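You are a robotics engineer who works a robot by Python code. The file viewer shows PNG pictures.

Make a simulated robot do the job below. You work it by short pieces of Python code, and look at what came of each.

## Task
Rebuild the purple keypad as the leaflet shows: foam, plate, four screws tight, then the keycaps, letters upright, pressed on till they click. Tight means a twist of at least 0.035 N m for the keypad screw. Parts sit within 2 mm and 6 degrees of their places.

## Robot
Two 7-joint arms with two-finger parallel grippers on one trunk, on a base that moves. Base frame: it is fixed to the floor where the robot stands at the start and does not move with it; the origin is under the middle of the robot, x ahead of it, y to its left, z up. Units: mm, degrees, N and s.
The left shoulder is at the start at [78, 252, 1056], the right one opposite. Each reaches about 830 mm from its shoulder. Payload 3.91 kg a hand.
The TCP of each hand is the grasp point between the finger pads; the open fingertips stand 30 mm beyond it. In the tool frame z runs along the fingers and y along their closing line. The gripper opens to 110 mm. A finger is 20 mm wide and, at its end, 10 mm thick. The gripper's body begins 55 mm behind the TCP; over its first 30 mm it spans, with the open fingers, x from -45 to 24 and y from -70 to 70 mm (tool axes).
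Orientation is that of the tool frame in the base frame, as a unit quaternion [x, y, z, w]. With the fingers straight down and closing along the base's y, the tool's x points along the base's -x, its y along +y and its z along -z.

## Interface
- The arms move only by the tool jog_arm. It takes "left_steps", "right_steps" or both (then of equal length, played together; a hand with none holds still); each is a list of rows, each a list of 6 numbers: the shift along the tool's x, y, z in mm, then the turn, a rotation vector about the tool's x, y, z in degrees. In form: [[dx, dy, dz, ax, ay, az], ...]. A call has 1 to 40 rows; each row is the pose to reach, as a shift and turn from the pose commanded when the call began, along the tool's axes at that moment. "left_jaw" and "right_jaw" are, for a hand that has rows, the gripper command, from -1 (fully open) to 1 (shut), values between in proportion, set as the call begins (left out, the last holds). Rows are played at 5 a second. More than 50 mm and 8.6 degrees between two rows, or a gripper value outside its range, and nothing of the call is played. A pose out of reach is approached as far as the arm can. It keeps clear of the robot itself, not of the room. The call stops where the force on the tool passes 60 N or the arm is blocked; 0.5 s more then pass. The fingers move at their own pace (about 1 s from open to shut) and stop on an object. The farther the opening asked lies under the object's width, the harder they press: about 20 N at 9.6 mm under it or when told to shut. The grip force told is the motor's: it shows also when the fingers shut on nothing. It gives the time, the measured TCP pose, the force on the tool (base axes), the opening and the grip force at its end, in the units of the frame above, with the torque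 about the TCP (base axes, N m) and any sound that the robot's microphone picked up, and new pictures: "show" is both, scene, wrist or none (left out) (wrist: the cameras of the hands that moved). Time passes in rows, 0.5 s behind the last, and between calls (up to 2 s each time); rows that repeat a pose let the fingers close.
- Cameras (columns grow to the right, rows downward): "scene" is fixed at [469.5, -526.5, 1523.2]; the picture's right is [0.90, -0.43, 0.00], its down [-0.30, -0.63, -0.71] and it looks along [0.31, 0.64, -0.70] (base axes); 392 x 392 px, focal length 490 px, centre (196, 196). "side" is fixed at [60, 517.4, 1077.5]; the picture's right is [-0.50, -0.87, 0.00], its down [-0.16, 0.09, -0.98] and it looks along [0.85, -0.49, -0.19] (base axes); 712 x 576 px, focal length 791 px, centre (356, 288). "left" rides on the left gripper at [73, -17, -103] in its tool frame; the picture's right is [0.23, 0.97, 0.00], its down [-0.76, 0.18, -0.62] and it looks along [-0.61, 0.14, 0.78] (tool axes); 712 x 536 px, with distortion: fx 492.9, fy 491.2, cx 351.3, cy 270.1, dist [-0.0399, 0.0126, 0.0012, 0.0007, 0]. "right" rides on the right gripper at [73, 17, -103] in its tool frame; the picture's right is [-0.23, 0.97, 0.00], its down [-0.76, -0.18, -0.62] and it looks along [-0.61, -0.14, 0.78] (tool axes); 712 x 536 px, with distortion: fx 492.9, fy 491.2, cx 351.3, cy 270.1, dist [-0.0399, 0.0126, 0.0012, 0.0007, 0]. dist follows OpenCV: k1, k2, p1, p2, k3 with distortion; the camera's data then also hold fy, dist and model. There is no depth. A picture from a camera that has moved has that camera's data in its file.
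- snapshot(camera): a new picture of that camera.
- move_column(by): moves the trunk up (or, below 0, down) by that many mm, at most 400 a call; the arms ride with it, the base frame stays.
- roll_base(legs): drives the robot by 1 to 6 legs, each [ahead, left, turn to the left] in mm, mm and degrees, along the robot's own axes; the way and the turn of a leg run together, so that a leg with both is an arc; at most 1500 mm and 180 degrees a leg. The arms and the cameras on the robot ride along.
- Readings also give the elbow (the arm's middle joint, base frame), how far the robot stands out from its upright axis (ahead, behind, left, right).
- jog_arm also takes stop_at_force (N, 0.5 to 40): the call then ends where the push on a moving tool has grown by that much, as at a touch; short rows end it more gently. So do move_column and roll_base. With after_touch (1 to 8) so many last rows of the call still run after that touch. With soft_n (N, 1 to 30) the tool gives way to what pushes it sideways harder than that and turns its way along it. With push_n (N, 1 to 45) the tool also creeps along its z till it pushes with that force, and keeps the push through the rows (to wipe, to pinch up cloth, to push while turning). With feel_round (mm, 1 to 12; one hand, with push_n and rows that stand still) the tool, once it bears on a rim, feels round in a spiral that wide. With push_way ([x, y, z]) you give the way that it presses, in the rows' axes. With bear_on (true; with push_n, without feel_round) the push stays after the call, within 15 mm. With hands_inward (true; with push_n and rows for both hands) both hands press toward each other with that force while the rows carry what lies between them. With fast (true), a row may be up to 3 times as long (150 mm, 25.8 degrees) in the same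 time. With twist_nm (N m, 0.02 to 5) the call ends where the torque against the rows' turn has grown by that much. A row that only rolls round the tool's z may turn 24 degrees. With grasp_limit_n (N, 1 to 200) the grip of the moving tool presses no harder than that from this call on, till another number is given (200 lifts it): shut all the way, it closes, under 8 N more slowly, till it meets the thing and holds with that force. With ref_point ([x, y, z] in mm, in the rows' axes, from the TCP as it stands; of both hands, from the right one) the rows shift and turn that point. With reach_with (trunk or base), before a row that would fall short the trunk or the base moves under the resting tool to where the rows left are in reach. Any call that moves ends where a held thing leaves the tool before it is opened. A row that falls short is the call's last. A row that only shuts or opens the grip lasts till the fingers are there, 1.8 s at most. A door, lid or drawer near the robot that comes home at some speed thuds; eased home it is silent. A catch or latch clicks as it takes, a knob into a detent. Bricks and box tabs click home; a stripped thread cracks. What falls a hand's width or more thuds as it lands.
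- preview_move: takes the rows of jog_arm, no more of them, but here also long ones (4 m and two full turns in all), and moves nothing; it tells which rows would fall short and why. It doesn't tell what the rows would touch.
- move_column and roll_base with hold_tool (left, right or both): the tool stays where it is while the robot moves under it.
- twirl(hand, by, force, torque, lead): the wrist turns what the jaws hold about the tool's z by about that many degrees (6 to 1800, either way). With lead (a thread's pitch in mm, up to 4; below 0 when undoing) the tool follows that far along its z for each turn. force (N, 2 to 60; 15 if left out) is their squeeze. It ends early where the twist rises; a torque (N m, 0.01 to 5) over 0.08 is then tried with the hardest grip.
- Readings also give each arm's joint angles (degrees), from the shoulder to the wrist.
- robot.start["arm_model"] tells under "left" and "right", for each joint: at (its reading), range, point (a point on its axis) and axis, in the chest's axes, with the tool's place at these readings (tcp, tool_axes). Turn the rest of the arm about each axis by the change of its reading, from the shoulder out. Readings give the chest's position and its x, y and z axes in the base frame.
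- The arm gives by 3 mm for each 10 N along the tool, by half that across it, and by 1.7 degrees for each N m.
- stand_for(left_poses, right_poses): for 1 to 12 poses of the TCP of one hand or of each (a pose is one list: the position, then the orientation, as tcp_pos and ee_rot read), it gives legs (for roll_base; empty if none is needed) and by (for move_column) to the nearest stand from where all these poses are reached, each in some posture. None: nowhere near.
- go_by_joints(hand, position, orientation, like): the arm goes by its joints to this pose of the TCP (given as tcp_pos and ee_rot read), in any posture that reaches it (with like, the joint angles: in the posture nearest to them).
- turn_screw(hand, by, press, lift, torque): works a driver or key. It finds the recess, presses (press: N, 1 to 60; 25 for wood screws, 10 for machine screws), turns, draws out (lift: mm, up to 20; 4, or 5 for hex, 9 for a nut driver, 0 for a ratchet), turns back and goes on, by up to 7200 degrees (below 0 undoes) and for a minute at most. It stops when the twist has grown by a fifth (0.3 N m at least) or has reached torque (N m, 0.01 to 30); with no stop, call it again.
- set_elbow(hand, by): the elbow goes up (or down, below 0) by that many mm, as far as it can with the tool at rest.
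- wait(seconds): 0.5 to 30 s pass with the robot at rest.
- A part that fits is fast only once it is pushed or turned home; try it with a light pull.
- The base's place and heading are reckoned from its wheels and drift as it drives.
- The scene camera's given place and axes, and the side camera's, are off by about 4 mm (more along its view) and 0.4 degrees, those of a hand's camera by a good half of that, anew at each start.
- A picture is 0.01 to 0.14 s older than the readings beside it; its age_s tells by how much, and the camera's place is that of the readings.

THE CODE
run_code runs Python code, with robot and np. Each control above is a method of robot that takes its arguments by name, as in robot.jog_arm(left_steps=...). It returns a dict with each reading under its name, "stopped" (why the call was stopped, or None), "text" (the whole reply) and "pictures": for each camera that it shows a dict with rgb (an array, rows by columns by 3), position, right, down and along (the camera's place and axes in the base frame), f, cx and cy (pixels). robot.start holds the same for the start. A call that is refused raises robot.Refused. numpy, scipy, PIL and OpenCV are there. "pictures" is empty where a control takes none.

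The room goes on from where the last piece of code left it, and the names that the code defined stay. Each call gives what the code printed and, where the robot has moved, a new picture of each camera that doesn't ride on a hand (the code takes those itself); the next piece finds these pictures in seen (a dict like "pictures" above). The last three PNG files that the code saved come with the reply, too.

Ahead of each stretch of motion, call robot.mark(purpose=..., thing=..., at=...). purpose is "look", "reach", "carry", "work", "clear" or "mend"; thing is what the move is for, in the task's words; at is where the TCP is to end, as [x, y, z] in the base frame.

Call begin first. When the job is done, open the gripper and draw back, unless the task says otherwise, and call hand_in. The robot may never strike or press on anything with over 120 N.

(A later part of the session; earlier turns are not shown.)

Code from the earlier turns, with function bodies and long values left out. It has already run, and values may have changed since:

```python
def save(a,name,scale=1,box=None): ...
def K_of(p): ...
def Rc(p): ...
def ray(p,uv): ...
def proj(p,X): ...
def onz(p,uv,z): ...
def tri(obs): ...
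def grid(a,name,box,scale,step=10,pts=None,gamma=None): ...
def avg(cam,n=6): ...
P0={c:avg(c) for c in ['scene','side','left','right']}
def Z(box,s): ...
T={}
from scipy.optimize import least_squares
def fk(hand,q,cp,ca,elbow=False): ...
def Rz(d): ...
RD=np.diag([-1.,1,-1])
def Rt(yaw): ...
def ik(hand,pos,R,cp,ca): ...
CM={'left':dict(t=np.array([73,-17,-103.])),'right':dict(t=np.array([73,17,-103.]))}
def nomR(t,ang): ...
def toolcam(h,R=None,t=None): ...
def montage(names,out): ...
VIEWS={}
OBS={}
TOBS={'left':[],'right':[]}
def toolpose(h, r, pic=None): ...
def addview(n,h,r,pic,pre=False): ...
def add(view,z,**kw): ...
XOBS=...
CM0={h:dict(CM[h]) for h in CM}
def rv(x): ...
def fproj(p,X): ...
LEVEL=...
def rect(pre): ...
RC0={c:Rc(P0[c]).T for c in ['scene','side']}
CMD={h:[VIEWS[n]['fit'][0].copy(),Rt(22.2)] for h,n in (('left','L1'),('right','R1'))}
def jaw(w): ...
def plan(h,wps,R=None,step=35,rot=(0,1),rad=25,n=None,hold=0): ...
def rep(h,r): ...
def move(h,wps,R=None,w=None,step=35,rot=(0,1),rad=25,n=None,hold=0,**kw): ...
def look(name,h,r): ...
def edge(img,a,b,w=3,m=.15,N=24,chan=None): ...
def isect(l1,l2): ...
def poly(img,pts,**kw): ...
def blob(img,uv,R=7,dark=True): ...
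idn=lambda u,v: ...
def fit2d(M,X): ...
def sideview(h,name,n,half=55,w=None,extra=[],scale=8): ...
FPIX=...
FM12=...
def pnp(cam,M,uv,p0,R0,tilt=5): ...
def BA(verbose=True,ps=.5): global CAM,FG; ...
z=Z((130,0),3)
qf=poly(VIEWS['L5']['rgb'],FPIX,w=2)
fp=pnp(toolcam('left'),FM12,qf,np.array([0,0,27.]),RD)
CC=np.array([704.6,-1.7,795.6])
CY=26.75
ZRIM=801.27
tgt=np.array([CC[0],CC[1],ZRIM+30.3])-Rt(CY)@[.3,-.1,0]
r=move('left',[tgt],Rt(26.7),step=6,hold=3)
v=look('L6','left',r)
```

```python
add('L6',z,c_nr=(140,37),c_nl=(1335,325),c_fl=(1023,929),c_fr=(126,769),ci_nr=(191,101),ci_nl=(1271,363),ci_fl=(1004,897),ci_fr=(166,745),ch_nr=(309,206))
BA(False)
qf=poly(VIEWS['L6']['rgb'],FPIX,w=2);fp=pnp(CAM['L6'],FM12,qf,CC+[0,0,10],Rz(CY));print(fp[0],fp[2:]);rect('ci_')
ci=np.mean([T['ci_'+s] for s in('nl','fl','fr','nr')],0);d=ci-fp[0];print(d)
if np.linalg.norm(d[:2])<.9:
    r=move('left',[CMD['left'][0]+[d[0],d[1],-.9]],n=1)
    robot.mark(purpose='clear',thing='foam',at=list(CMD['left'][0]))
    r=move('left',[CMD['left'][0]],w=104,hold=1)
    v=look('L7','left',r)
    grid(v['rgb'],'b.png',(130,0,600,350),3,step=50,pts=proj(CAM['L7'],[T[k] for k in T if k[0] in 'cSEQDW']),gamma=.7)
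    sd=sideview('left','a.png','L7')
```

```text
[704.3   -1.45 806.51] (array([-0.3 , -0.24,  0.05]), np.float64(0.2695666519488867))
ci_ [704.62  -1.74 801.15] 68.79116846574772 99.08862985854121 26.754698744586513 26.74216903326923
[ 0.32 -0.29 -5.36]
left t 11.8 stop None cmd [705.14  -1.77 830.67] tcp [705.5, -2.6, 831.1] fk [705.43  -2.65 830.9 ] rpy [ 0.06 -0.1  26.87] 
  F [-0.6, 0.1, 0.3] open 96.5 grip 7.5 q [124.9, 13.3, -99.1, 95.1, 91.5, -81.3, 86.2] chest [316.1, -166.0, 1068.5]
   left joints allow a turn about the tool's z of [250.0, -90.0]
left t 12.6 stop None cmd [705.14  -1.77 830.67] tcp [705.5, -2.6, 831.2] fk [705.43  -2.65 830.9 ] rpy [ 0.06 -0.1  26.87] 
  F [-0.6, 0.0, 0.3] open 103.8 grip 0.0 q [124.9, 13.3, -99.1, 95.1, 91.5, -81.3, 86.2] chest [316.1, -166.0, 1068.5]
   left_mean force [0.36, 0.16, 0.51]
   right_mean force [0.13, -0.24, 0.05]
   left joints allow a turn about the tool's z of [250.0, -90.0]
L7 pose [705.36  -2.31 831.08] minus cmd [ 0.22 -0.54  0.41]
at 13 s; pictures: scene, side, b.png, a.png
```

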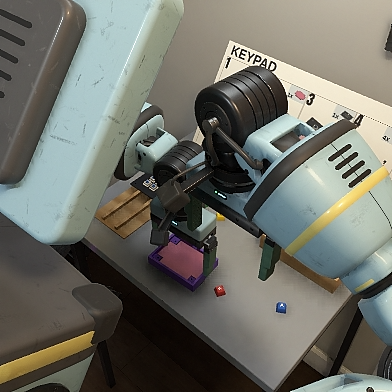

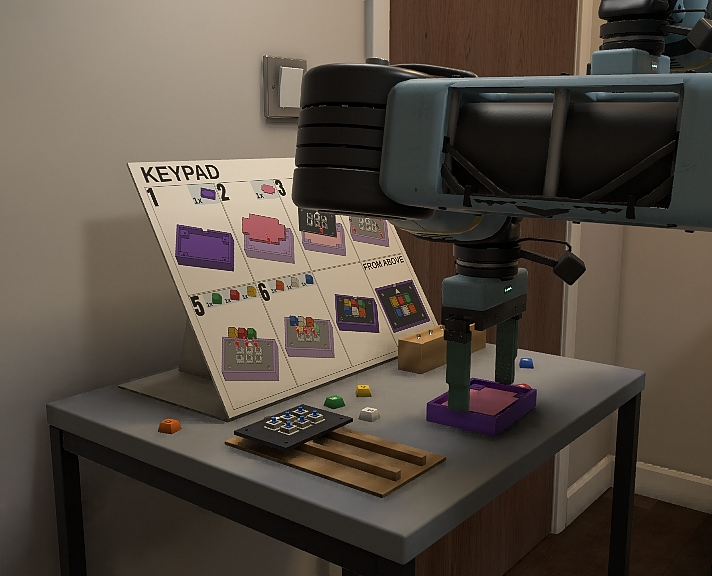

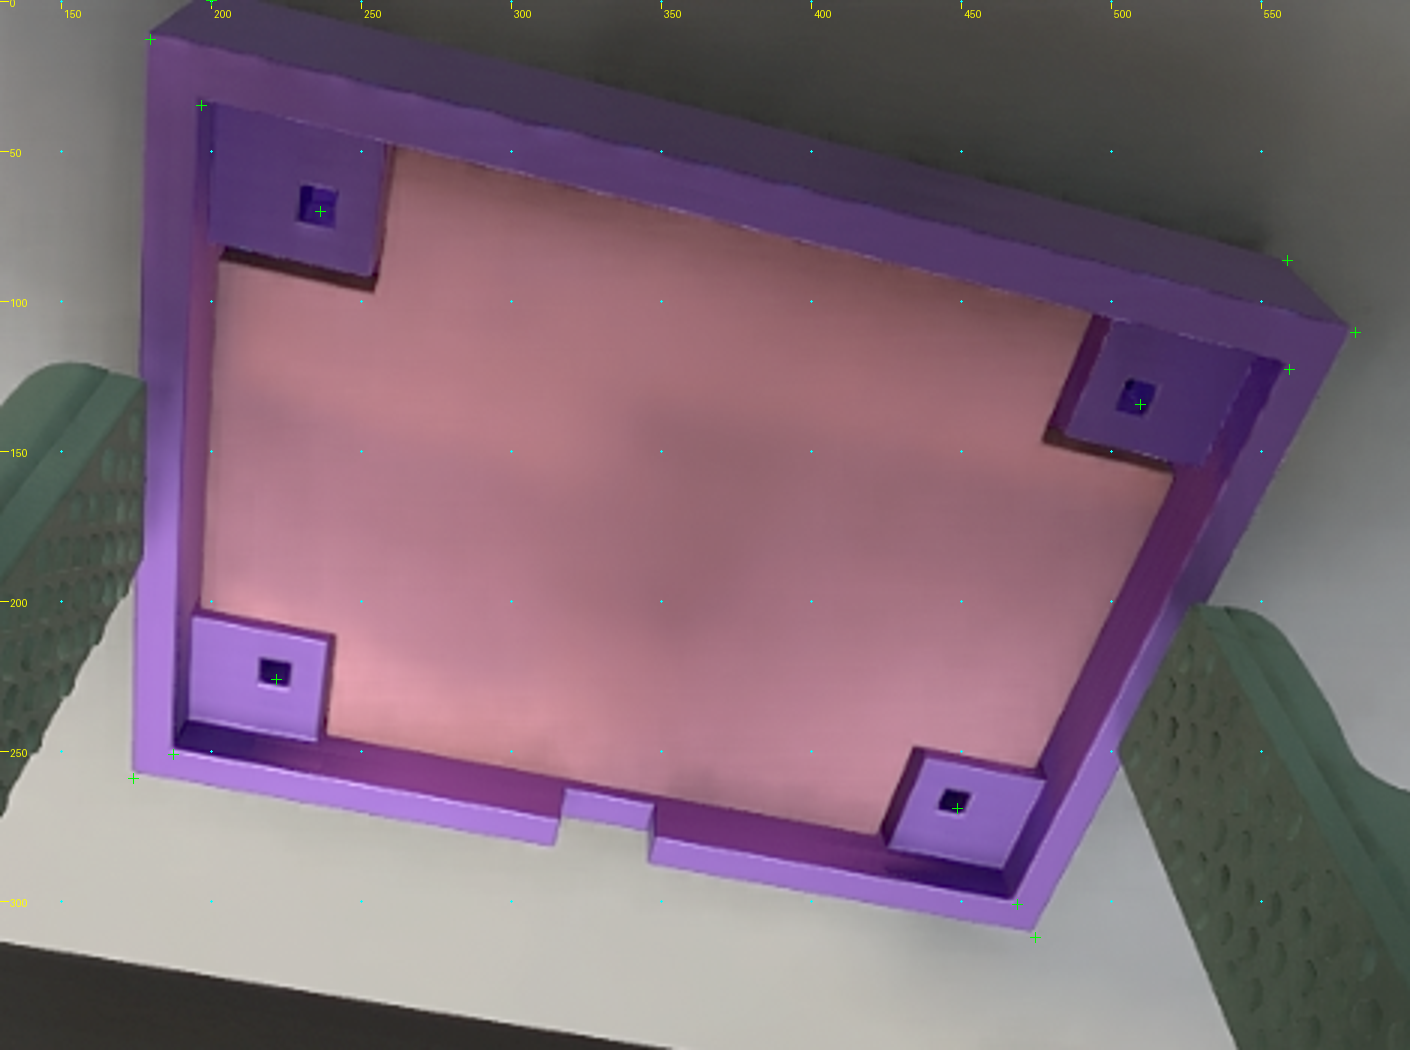

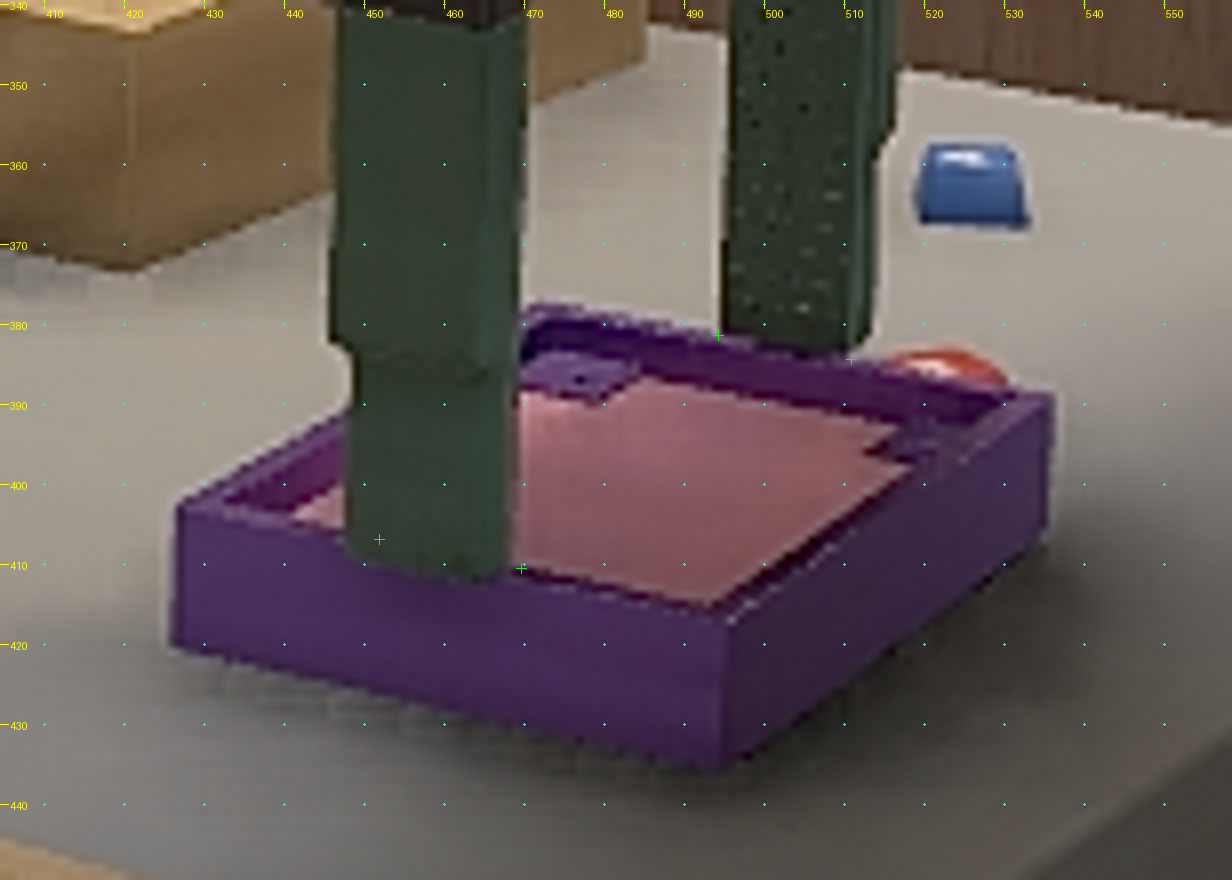

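```python
I=VIEWS['L7']['rgb']
add('L7',z,c_nr=(150,36),c_nl=(1349,325),c_fl=(1032,931),c_fr=(132,771),ci_nr=(201,100),ci_nl=(1284,362),ci_fl=(1013,899),ci_fr=(172,747),ch_nr=(318,206),ch_nl=(1137,397),ch_fl=(954,801),ch_fr=(274,673))
BA();rect('ch_');rect('h_');rect('pl_')
for zz in (788,790,792): print(zz,[Rz(-CY)@(onz(CAM['L7'],z(*p),zz)-CC) for p in [(374,292),(1042,441),(219,259),(1174,472)]])
PC=np.mean([T['h_'+s] for s in('nl','fl','fr','nr')],0)
robot.mark(purpose='reach',thing='plate',at=[PC[0],PC[1],829])
r=move('left',[CMD['left'][0]+[0,0,28],PC+[0,0,62],PC+[0,0,50]],Rt(22.6),w=64,step=40,rot=(.2,.9),hold=1)
v=look('L8','left',r)
grid(v['rgb'],'b.png',(130,0,600,350),3,step=50,pts=proj(CAM['L8'],[T[k] for k in T if k[0] in 'phSEQDW']),gamma=.7)
sd=sideview('left','a.png','L8')
```

```text
it 2 chi2 183.45132549334883 343
L [-0.63 -0.21  1.38  0.07  0.07  0.06] [0.27 0.47 0.67 0.07 0.08 0.07] 
R [-2.56  0.5   0.75  0.08 -0.43 -0.23] [0.29 0.49 0.72 0.08 0.08 0.07] 
finger [-0.28  0.83 -0.12] [0.09 0.18 0.66] pt sd [0.41 0.38 0.82]
L2 [-0.65  0.14  0.21] fit-cmd [-1.15 -1.89 -0.49]
L3 [ 0.13 -0.34 -0.06] fit-cmd [1.58 0.98 0.68]
L4 [ 0.75  0.13 -1.38] fit-cmd [-0.71  0.06 -1.3 ]
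L5 [-0.08 -0.23 -0.03] fit-cmd [-0.59 -0.77  1.44]
L6 [0.   0.13 0.06] fit-cmd [-0.29  0.14  0.83]
L7 [0.03 0.32 0.69] fit-cmd [ 0.24 -0.22  1.1 ]
res c_nl_b scene [-0.    1.07]
ch_ [704.58  -1.94 795.33] 51.992870908933256 79.8730870092324 26.563870753429487 26.713639638305168
h_ [735.58 204.73 797.08] 51.91592811226486 79.951683990968 22.69163187601068 22.754183323707423
pl_ [735.19 204.75 797.05] 68.16711884012501 97.52059725254146 22.463220039981145 22.70431000187252
788 [array([-16.59, -35.01,  -7.6 ]), array([-16.8 ,  35.16,  -7.6 ]), array([-16.49, -50.17,  -7.6 ]), array([-16.78,  50.25,  -7.6 ])]
790 [array([-17.35, -34.78,  -5.6 ]), array([-17.56,  34.42,  -5.6 ]), array([-17.25, -49.73,  -5.6 ]), array([-17.54,  49.31,  -5.6 ])]
792 [array([-18.11, -34.55,  -3.6 ]), array([-18.31,  33.68,  -3.6 ]), array([-18.01, -49.29,  -3.6 ]), array([-18.29,  48.37,  -3.6 ])]
left t 14.8 stop None cmd [735.58 204.73 847.08] tcp [735.5, 204.3, 847.5] fk [735.21 205.77 846.14] rpy [-0.08  0.24 22.75] 
  F [0.1, 0.9, -0.1] open 64.5 grip 0.2 q [125.9, 32.1, -98.6, 83.7, 93.8, -83.6, 51.7] chest [315.9, -164.7, 1066.9]
   left joints allow a turn about the tool's z of [220.0, -120.0]
L8 pose [735.5  205.2  846.97] minus cmd [-0.07  0.47 -0.1 ]
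at 15 s; pictures: scene, side, b.png, a.png
```

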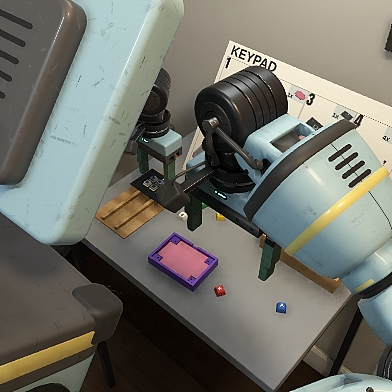

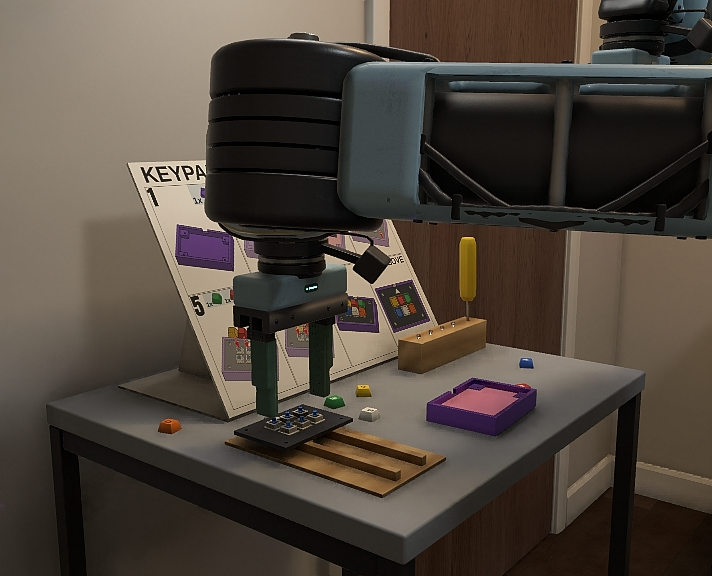

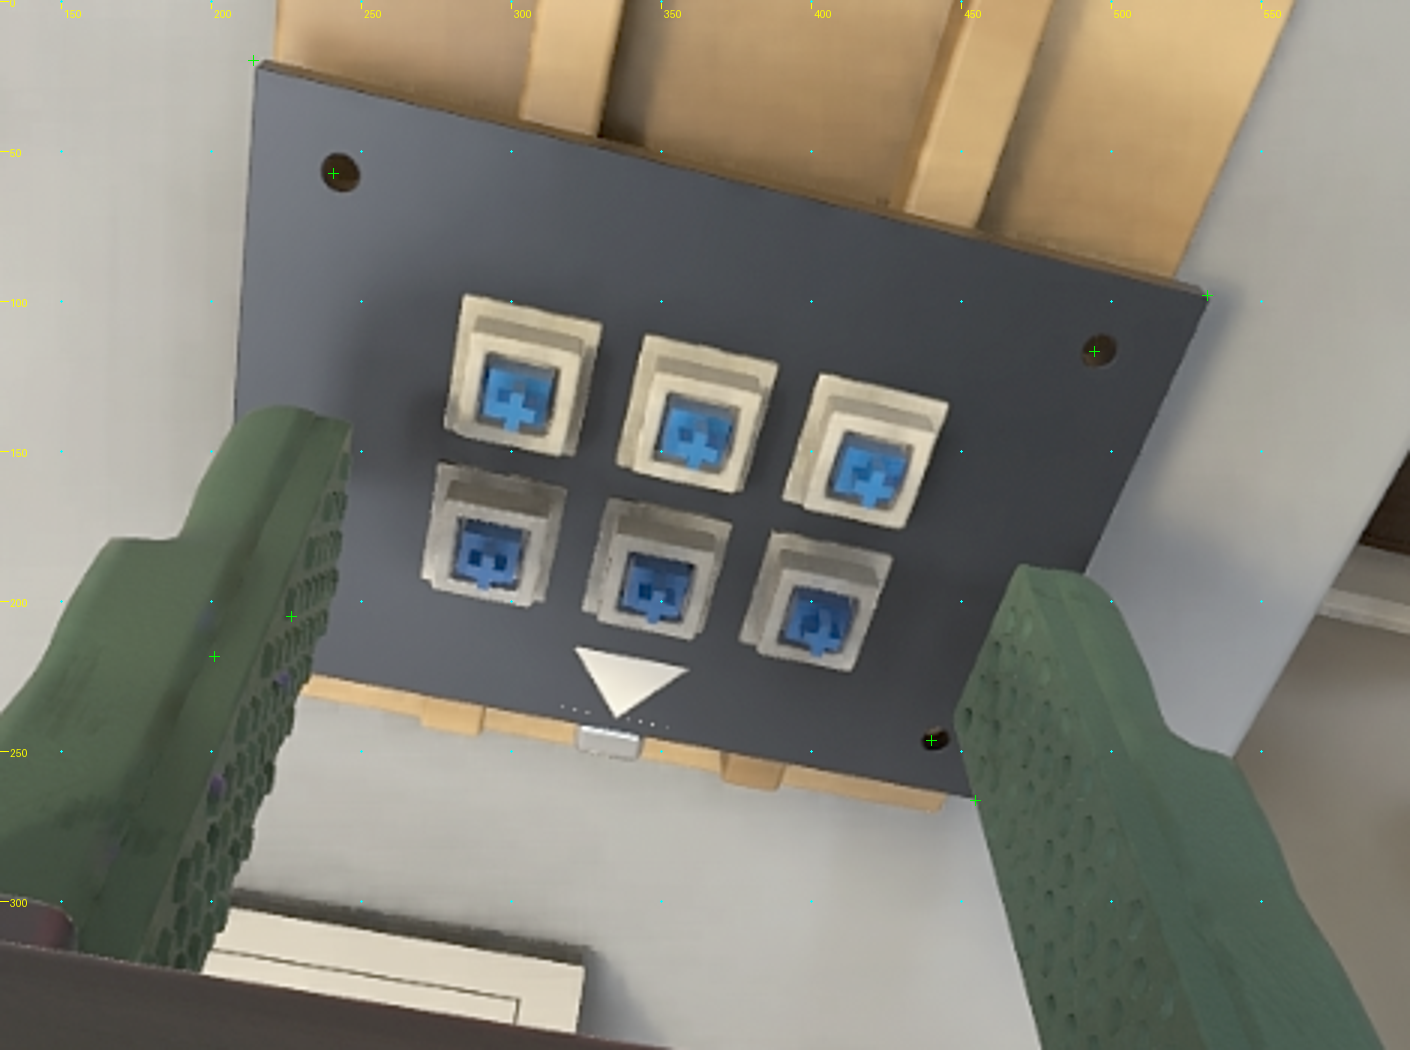

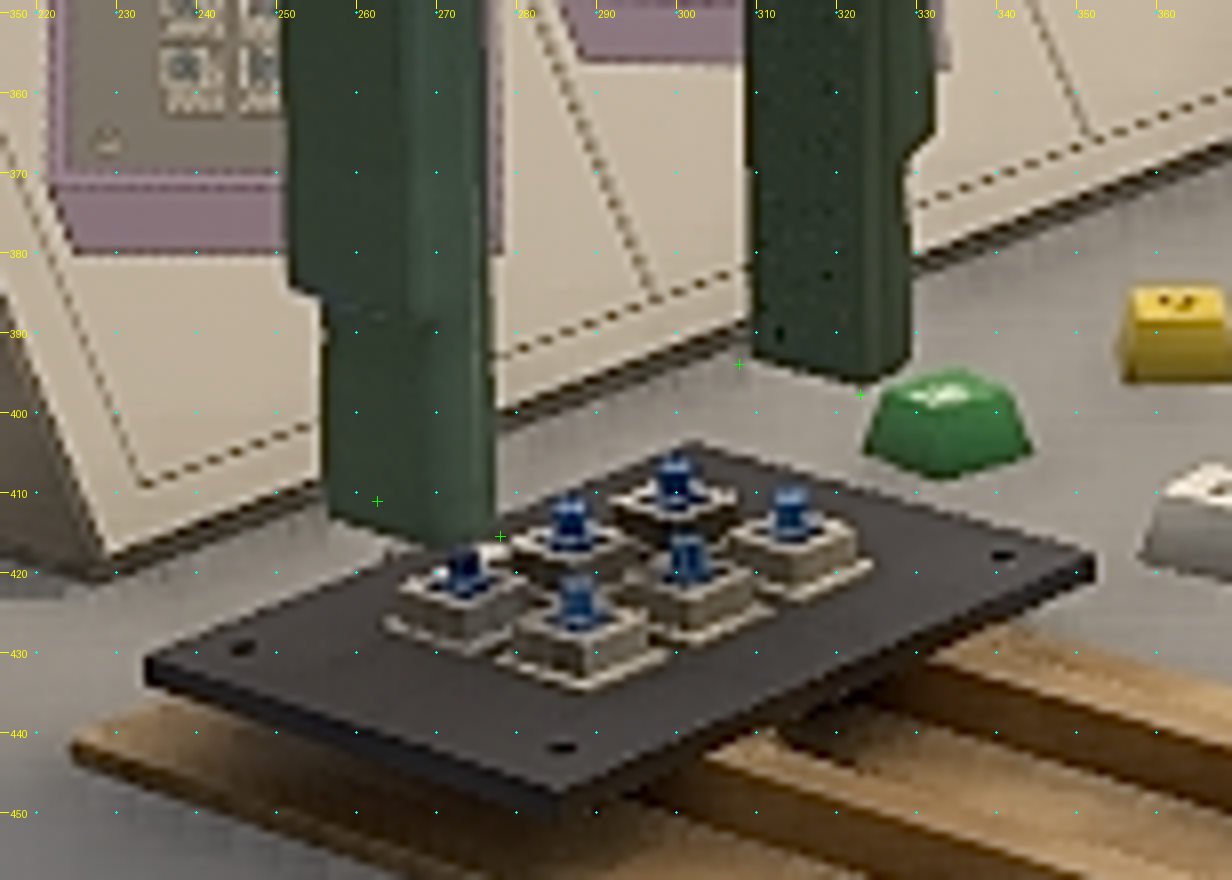

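```python
I=VIEWS['L8']['rgb']
add('L8',z,pl_nr=(256,67),pl_nl=(1211,296),h_nr=(340,172),h_nl=(1099,350),h_fl=(935,739),st_nr=(515,412),st_nm=(695,449),st_nl=(871,487),st_fr=(485,573),st_fm=(655,607),st_fl=(819,640))
add('side',Z((216,349),8),st_nr=(791,493),st_nm=(687,538),st_nl=(578,584),st_fr=(676,461),st_fm=(571,503),st_fl=(465,549))
LEVEL.append(['st_nr','st_nm','st_nl','st_fr','st_fm','st_fl'])
BA();rect('h_');rect('pl_')
PC=np.mean([T['h_'+s] for s in('nl','fl','fr','nr')],0);PY=22.7
for k in LEVEL[-1]+LEVEL[0]: print(k,Rz(-PY)@(T[k]-PC))
for n,p,hs in [('flange',(464,294),[1]),('flange',(948,403),[1]),('top',(472,332),[5,6]),('top',(585,355),[5,6]),('top',(560,456),[5,6]),('top',(904,527),[5,6]),('top',(851,671),[5,6]),('usb',(577,748),[0,2]),('usb',(638,758),[0,2])]:
    print(n,[Rz(-PY)@(onz(CAM['L8'],z(*p),PC[2]+h)-PC) for h in hs])
```

```text
it 2 chi2 201.6519362621984 365
L [-0.65 -0.18  1.26  0.07  0.08  0.05] [0.26 0.47 0.66 0.07 0.08 0.07] 
R [-2.56  0.53  0.64  0.08 -0.42 -0.24] [0.29 0.49 0.71 0.08 0.08 0.07] 
finger [-0.27  0.87 -0.11] [0.09 0.18 0.66] pt sd [0.34 0.34 0.8 ]
L2 [-0.7   0.2   0.14] fit-cmd [-1.2  -1.83 -0.56]
L3 [ 0.07 -0.28 -0.11] fit-cmd [1.53 1.04 0.63]
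L4 [ 0.68  0.22 -1.49] fit-cmd [-0.78  0.15 -1.41]
L5 [-0.08 -0.19 -0.06] fit-cmd [-0.59 -0.73  1.4 ]
L6 [0.   0.16 0.02] fit-cmd [-0.29  0.17  0.79]
L7 [0.03 0.36 0.65] fit-cmd [ 0.24 -0.18  1.06]
L8 [ 0.14 -0.36  0.28] fit-cmd [0.07 0.11 0.18]
res pl_nr left [-0.19  1.05]
res c_nl_b scene [0.01 1.06]
h_ [735.4  204.76 797.15] 51.992497611238086 79.95815421507345 22.67561735049728 22.79259846450106
pl_ [735.23 204.79 797.11] 67.89720102924545 97.62974880937767 22.538407107706057 22.8247184269702
st_nr [ -9.64 -18.8   10.38]
st_nm [-9.8  -0.1  10.34]
st_nl [-9.82 18.83 10.31]
st_fr [  9.35 -18.89  10.38]
st_fm [ 9.34  0.05 10.36]
st_fl [ 9.3  18.88 10.33]
pl_nl [-34.22  49.03  -0.04]
pl_fl [33.71 48.79 -0.05]
pl_fr [ 33.89 -48.79  -0.01]
pl_nr [-33.97 -48.65  -0.06]
h_nl [-26.04  39.97   0.01]
h_fl [25.91 39.99 -0.01]
h_fr [ 26.08 -40.01  -0.01]
h_nr [-25.95 -39.95   0.01]
flange [array([-17.03, -26.13,   1.  ])]
flange [array([-17.12,  26.16,   1.  ])]
top [array([-14.79, -24.53,   5.  ]), array([-15.18, -24.48,   6.  ])]
top [array([-15.  , -12.89,   5.  ]), array([-15.38, -12.92,   6.  ])]
top [array([ -3.46, -13.32,   5.  ]), array([ -3.92, -13.35,   6.  ])]
top [array([-3.79, 25.16,  5.  ]), array([-4.25, 24.87,  6.  ])]
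top [array([15.6 , 25.15,  5.  ]), array([15.  , 24.86,  6.  ])]
usb [array([37.54, -3.73,  0.  ]), array([36.11, -3.91,  2.  ])]
usb [array([37.32,  4.14,  0.  ]), array([35.89,  3.85,  2.  ])]
at 15 s; pictures: none, as the robot has not moved
```

```python
r=move('left',[PC+[0,0,31.5]],Rt(22.7),step=10,hold=1)
r=move('left',[CMD['left'][0]],w=0,grasp_limit_n=15)
CC=np.mean([T['ch_'+s] for s in('nl','fl','fr','nr')],0);CY=26.7
if 45<r['left_opening']<55:
    robot.mark(purpose='carry',thing='plate',at=[CC[0],CC[1],830])
    r=move('left',[CMD['left'][0]+[0,0,26],[CC[0],CC[1],854],[CC[0],CC[1],842]],Rt(CY-.1),step=35,rot=(.2,.9),hold=3)
v=look('L9','left',r)
grid(v['rgb'],'b.png',(130,0,600,350),3,step=50,pts=proj(CAM['L9'],[T[k] for k in T if k[0] in 'cSEQDW']),gamma=.7)
sd=sideview('left','a.png','L9')
```

```text
left t 15.6 stop None cmd [735.4  204.76 828.65] tcp [734.6, 204.4, 830.3] fk [735.6  205.24 829.21] rpy [-0.05  0.17 22.67] 
  F [0.2, 0.3, -0.1] open 64.5 grip 0.0 q [124.2, 31.9, -98.9, 83.5, 92.4, -82.2, 51.7] chest [316.0, -164.6, 1066.9]
   left joints allow a turn about the tool's z of [220.0, -120.0]
left t 16.6 stop None cmd [735.4  204.76 828.65] tcp [734.6, 204.4, 830.4] fk [735.5  205.23 829.28] rpy [-0.01  0.1  22.72] 
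  F [0.0, 0.3, -0.5] open 49.9 grip 14.6 q [124.2, 31.9, -98.9, 83.5, 92.4, -82.2, 51.8] chest [315.9, -164.6, 1066.9]
   left_mean force [-0.35, -0.04, -0.03]
   right_mean force [-0.05, -0.05, -0.04]
   left joints allow a turn about the tool's z of [220.0, -120.0]
left t 19.2 stop None cmd [704.54  -1.93 842.  ] tcp [704.5, -2.9, 843.2] fk [704.24  -2.6  841.38] rpy [ 0.11  0.07 26.84] 
  F [-0.3, 0.3, -0.3] open 49.9 grip 13.9 q [126.0, 13.3, -98.4, 95.4, 92.7, -82.2, 86.3] chest [315.9, -164.6, 1067.4]
   left_mean force [-0.06, 0.33, -0.77]
   right_mean force [0.05, -0.15, -0.17]
   left joints allow a turn about the tool's z of [250.0, -110.0]
L9 pose [704.57  -3.12 841.81] minus cmd [ 0.02 -1.18 -0.19]
at 19 s; pictures: scene, side, b.png, a.png
```

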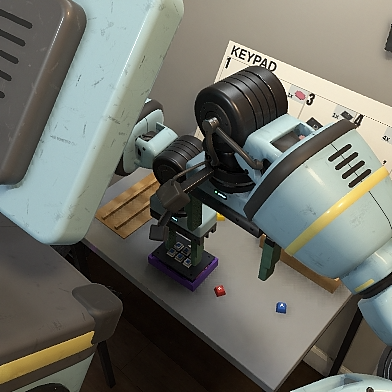

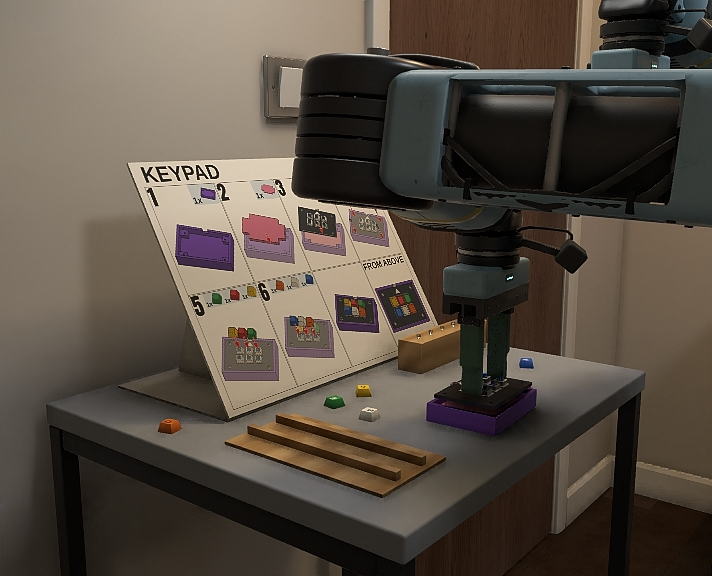

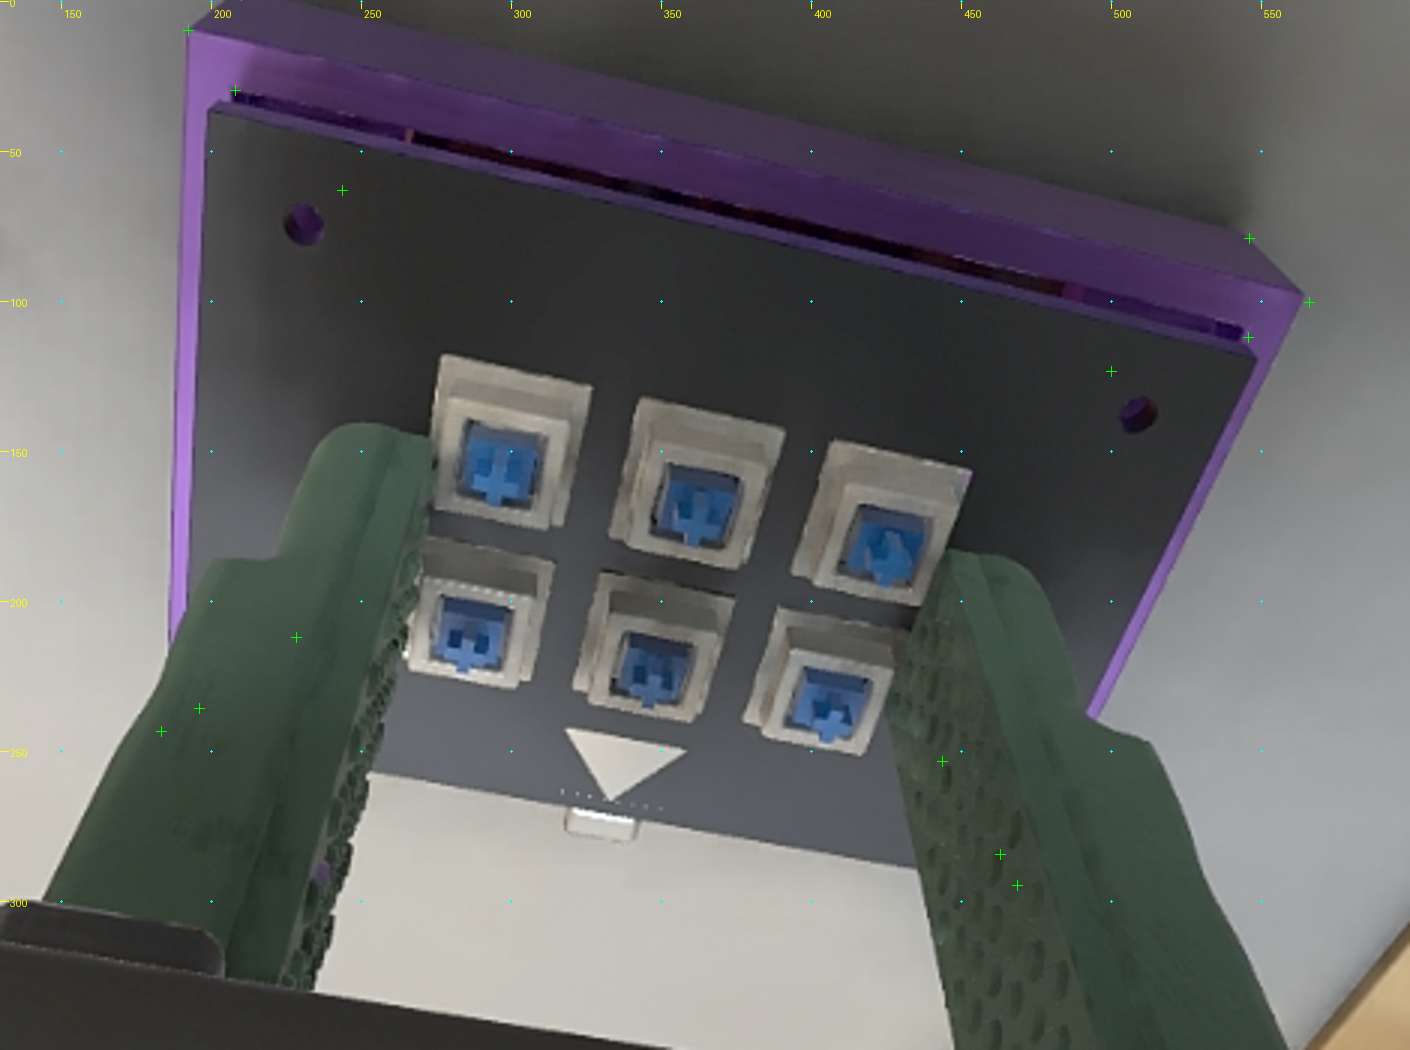

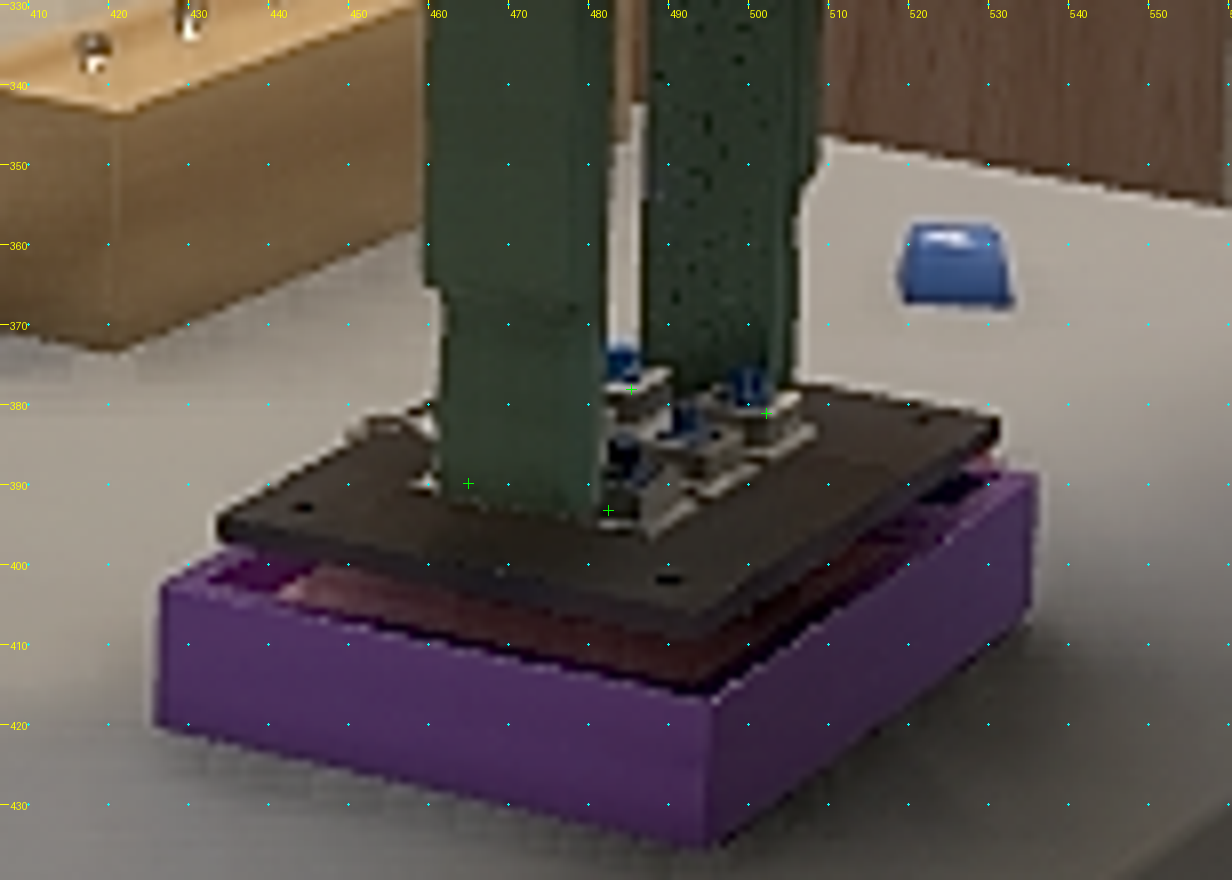

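```python
I=VIEWS['L9']['rgb']
def E(I,z,a,b,**k): return edge(I,z(*a),z(*b),**{**dict(w=1.75,m=.05),**k})
cr=E(I,z,(188,40),(169,630));cn=E(I,z,(195,29),(1295,292));cl=E(I,z,(1298,305),(1100,712))
pr=E(I,z,(207,120),(187,600));pn=E(I,z,(215,112),(1250,358),w=1.25);pl=E(I,z,(1252,370),(1088,708))
add('L9',idn,c_nr=isect(cr,cn),c_nl=isect(cl,cn))
print(OBS['c_nr']['L9'],z(188,27),OBS['c_nl']['L9'],z(1303,294),isect(pr,pn),z(207,110),isect(pl,pn),z(1257,360))
BA()
PM=[(-33.95,-48.85,0),(-33.95,48.85,0),(-26,-40,0),(-26,40,0),(-9.5,-19,10.35),(-9.5,0,10.35),(-9.5,19,10.35),(9.5,-19,10.35),(9.5,0,10.35),(9.5,19,10.35)]
uv=[isect(pr,pn),isect(pl,pn)]+[z(*p) for p in [(304,224),(1138,414),(497,487),(695,528),(888,568),(465,659),(650,694),(830,729)]]
pp=pnp(CAM['L9'],PM,uv,CC+[0,0,15],Rz(CY),tilt=.3);print(pp[0],pp[2:]);rect('c_');rect('ci_');rect('ch_')
cc=np.mean([T['c_'+s] for s in('nl','fl','fr','nr')],0)
for nm,L,zz in [('cr',cr,cc[2]),('cl',cl,cc[2]),('cn',cn,cc[2]),('pr',pr,pp[0][2]),('pl',pl,pp[0][2]),('pn',pn,pp[0][2]),('pf',E(I,z,(370,772),(915,868)),pp[0][2])]:
    print(nm,[Rz(-CY)@(onz(CAM['L9'],L[0]+t*L[1],zz)-cc) for t in(-80,80)])
p,R=VIEWS['L9']['fit'];print('in tool',R.T@(pp[0]-p))
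```

```text
(np.float64(193.00643945898676), np.float64(8.19041408614197)) (192.16666666666666, 8.5) (np.float64(565.3712881669392), np.float64(96.90222785878007)) (563.8333333333333, 97.5) [198.26  35.26] (198.5, 36.166666666666664) [549.52 118.69] (548.5, 119.5)
it 2 chi2 213.13985783851734 369
L [-0.65 -0.16  1.23  0.06  0.08  0.06] [0.26 0.47 0.66 0.07 0.08 0.07] 
R [-2.53  0.54  0.62  0.08 -0.41 -0.24] [0.29 0.48 0.71 0.08 0.08 0.07] 
finger [-0.27  0.88 -0.11] [0.09 0.18 0.66] pt sd [0.34 0.34 0.8 ]
L2 [-0.74  0.2   0.08] fit-cmd [-1.25 -1.83 -0.62]
L3 [ 0.03 -0.28 -0.18] fit-cmd [1.48 1.04 0.56]
L4 [ 0.64  0.22 -1.54] fit-cmd [-0.82  0.15 -1.46]
L5 [-0.12 -0.22 -0.21] fit-cmd [-0.63 -0.76  1.26]
L6 [-0.04  0.13 -0.13] fit-cmd [-0.33  0.14  0.65]
L7 [-0.01  0.33  0.51] fit-cmd [ 0.21 -0.21  0.92]
L8 [ 0.13 -0.37  0.22] fit-cmd [0.06 0.1  0.11]
L9 [0.3  0.14 0.77] fit-cmd [ 0.32 -1.04  0.57]
res pl_nr left [-0.2   1.05]
res c_nl_b scene [0.01 1.07]
[704.74  -3.1  809.58] (array([ 0.23, -0.18,  0.1 ]), np.float64(0.35395314667097805))
c_ [704.61  -1.92 800.92] 77.70545863853606 107.56955400662599 26.734513955911204 26.886587621403454
ci_ [704.55  -1.87 800.91] 68.83169115280097 99.11443325626027 26.73103153202757 26.73387966896667
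ch_ [704.5   -1.97 795.26] 52.00529528862845 79.89514887615672 26.57371457791831 26.722289398874597
cr [array([ 16.05, -53.73,   0.  ]), array([-34.  , -53.67,   0.  ])]
cl [array([18.  , 53.97,  0.  ]), array([-36.28,  53.59,   0.  ])]
cn [array([-38.46, -24.96,   0.  ]), array([-38.75,  19.61,   0.  ])]
pr [array([ 13.62, -49.9 ,   8.67]), array([-34.44, -49.99,   8.67])]
pl [array([ 8.15, 47.9 ,  8.67]), array([-41.4 ,  47.8 ,   8.67])]
pn [array([-34.24, -25.34,   8.67]), array([-34.25,  17.72,   8.67])]
pf [array([ 33.53, -24.41,   8.67]), array([33.55, 32.29,  8.67])]
in tool [ 0.13 -0.13 32.99]
at 19 s; pictures: none, as the robot has not moved
```

```python
CASE=dict(c=cc.copy(),a=26.75)
def cw(x,y,zz=0): return CASE['c']+Rz(CASE['a'])@np.array([x,y,zz])
def relfit(n,segs,w=4,verbose=True,fixz=None):
    # shift of the case model (base axes) that fits its edges in view n
    cam=CAM[n];I=VIEWS[n]['rgb'];x=np.zeros(4)
    W=lambda m,x:CASE['c']+x[:3]+Rz(CASE['a']+x[3])@np.array(m,float)
    for ww in (w,2,1.5):
        L=[edge(I,fproj(cam,W(a,x)),fproj(cam,W(b,x)),w=ww,m=0) for a,b in segs]
        def f(x): return np.r_[[np.dot(fproj(cam,W(m,x))-l[0],[-l[1][1],l[1][0]])/.3 for s,l in zip(segs,L) for m in s],x[2]/(fixz or .7)]
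        s=least_squares(f,x,loss='soft_l1');x=s.x
    if verbose: print('case shift',x,'res px',s.fun*.3)
    return x
SEG3=[((-36,-53.75,0),(15,-53.75,0)),((-36,53.75,0),(12,53.75,0)),((-38.75,-50,0),(-38.75,50,0))]
PIN=R.T@(pp[0]-p)
r=move('left',[CMD['left'][0]+Rz(CY)@[.3,.5,-4.3]],n=2,hold=2)
v=look('L10','left',r)
x=relfit('L10',SEG3)
print('plate-case',Rz(-CY)@(v['p']+v['R']@PIN-CASE['c']-x[:3]))
grid(v['rgb'],'b.png',(130,0,600,350),3,step=50,pts=proj(CAM['L10'],[T[k]+x[:3] for k in T if k[:2] in ('c_','ci')]),gamma=.7)
```

```text
left t 20.0 stop None cmd [704.59  -1.35 837.7 ] tcp [704.1, -1.9, 837.6] fk [704.2   -0.77 837.49] rpy [ 0.11  0.02 26.82] 
  F [-0.6, 0.1, -1.5] open 49.9 grip 13.7 q [125.6, 13.5, -98.6, 95.4, 92.3, -82.0, 86.1] chest [315.9, -164.6, 1067.4]
   left_mean force [-0.32, 0.09, 0.0]
   right_mean force [0.17, -0.07, 0.08]
   left joints allow a turn about the tool's z of [250.0, -90.0]
L10 pose [704.18  -1.27 837.57] minus cmd [-0.4   0.08 -0.13]
case shift [-0.67  0.41 -0.68 -0.05] res px [-0.07  0.05  0.1  -0.08  0.   -0.   -0.29]
plate-case [0.18 0.04 4.33]
at 20 s; pictures: scene, side, b.png
```

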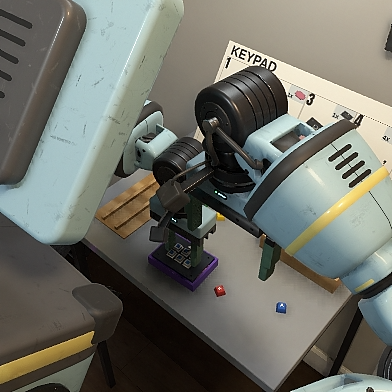

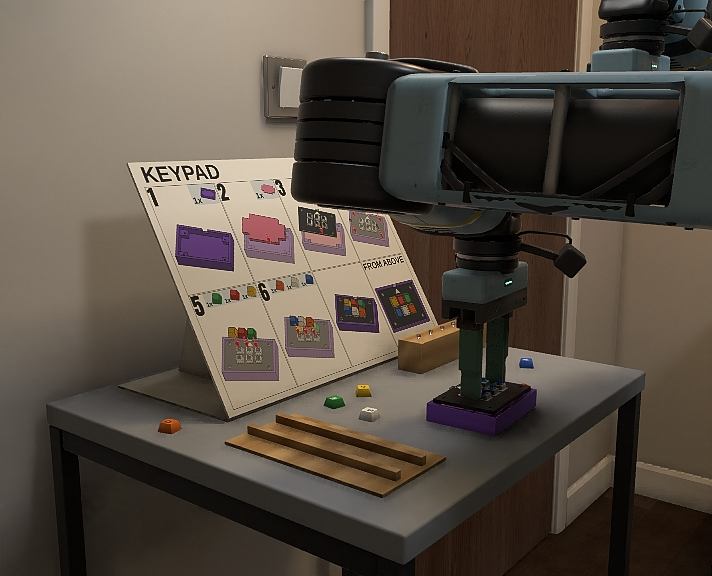

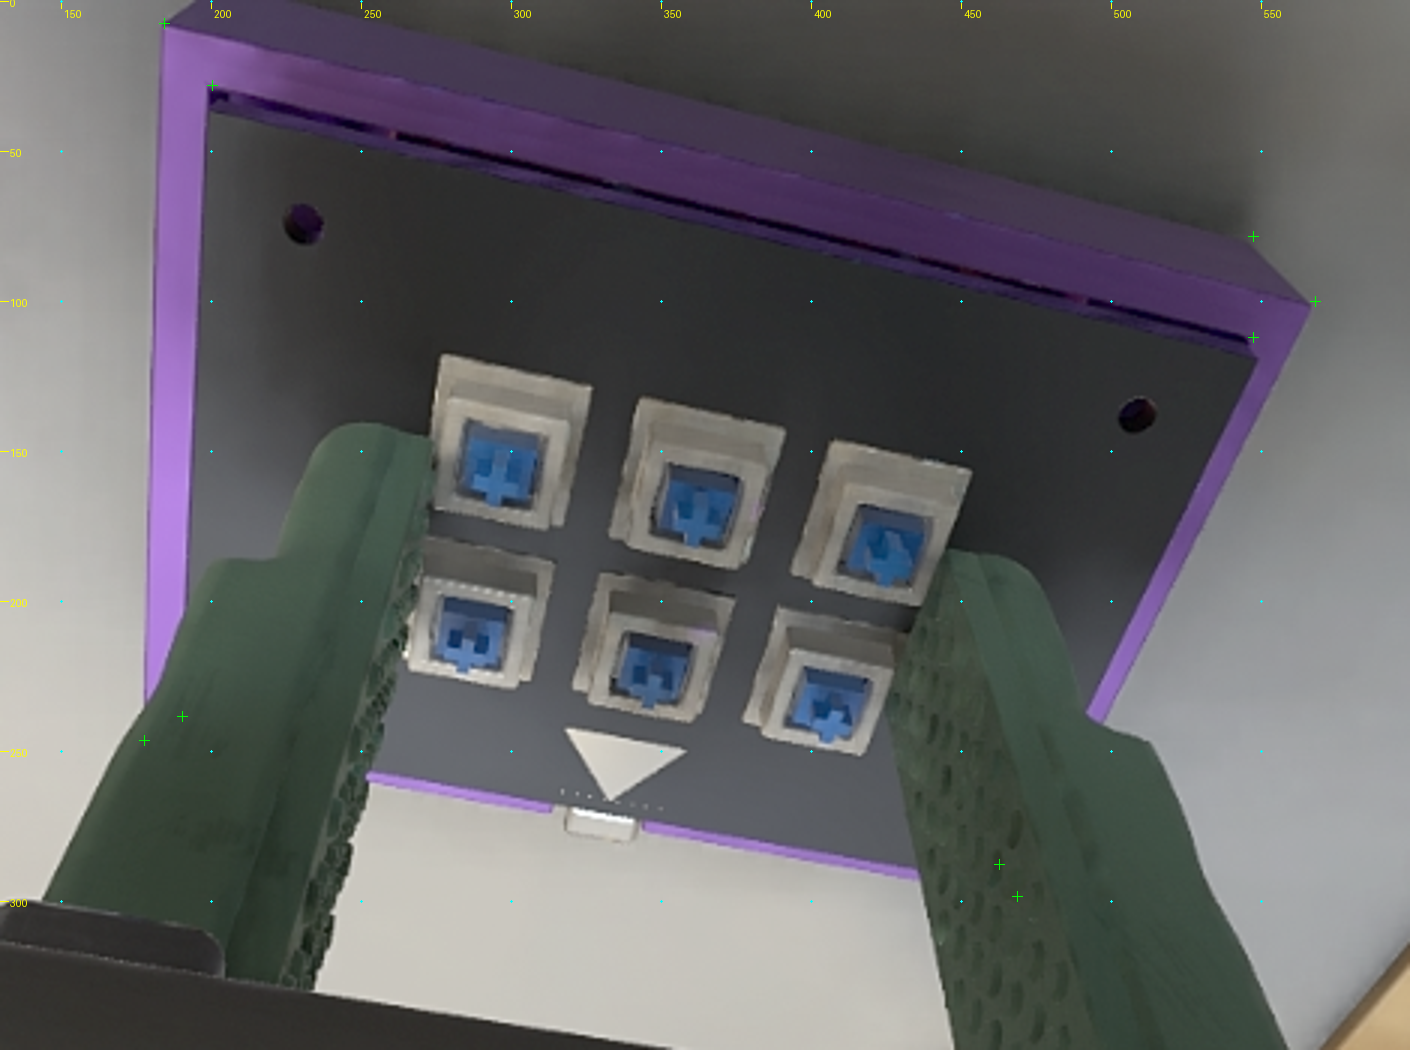

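```python
r=move('left',[CMD['left'][0]+Rz(CY)@[-.1,0,-7.6]],n=4,hold=3)
v=look('L11','left',r)
x=relfit('L11',SEG3+[((38.75,-28,0),(38.75,-8,0)),((38.75,8,0),(38.75,35,0))],w=3)
print('plate-case',Rz(-CY)@(v['p']+v['R']@PIN-CASE['c']-x[:3]))
grid(v['rgb'],'b.png',(130,0,600,350),3,step=50,pts=proj(CAM['L11'],[T[k]+x[:3] for k in T if k[:2] in ('c_','ci')]),gamma=.7)
```

```text
left t 21.5 stop None cmd [704.5  -1.4 830.1] tcp [703.5, -0.8, 832.2] fk [704.47  -1.19 830.87] rpy [ 0.01  0.02 26.83] 
  F [-0.7, 0.4, 3.5] open 49.9 grip 13.7 q [124.9, 13.4, -98.9, 95.2, 91.6, -81.5, 86.1] chest [315.7, -164.7, 1067.4]
   left_mean force [-0.14, 0.43, 2.11]
   right_mean force [0.14, -0.16, -0.02]
   left joints allow a turn about the tool's z of [250.0, -90.0]
L11 pose [704.26  -1.06 831.35] minus cmd [-0.23  0.34  1.25]
case shift [-0.68  0.34 -0.26 -0.07] res px [-1.1   0.23  0.26 -0.02  0.05  0.17 -0.23 -0.1  -0.02 -0.04 -0.11]
plate-case [ 0.39  0.19 -2.3 ]
at 22 s; pictures: scene, side, b.png
```

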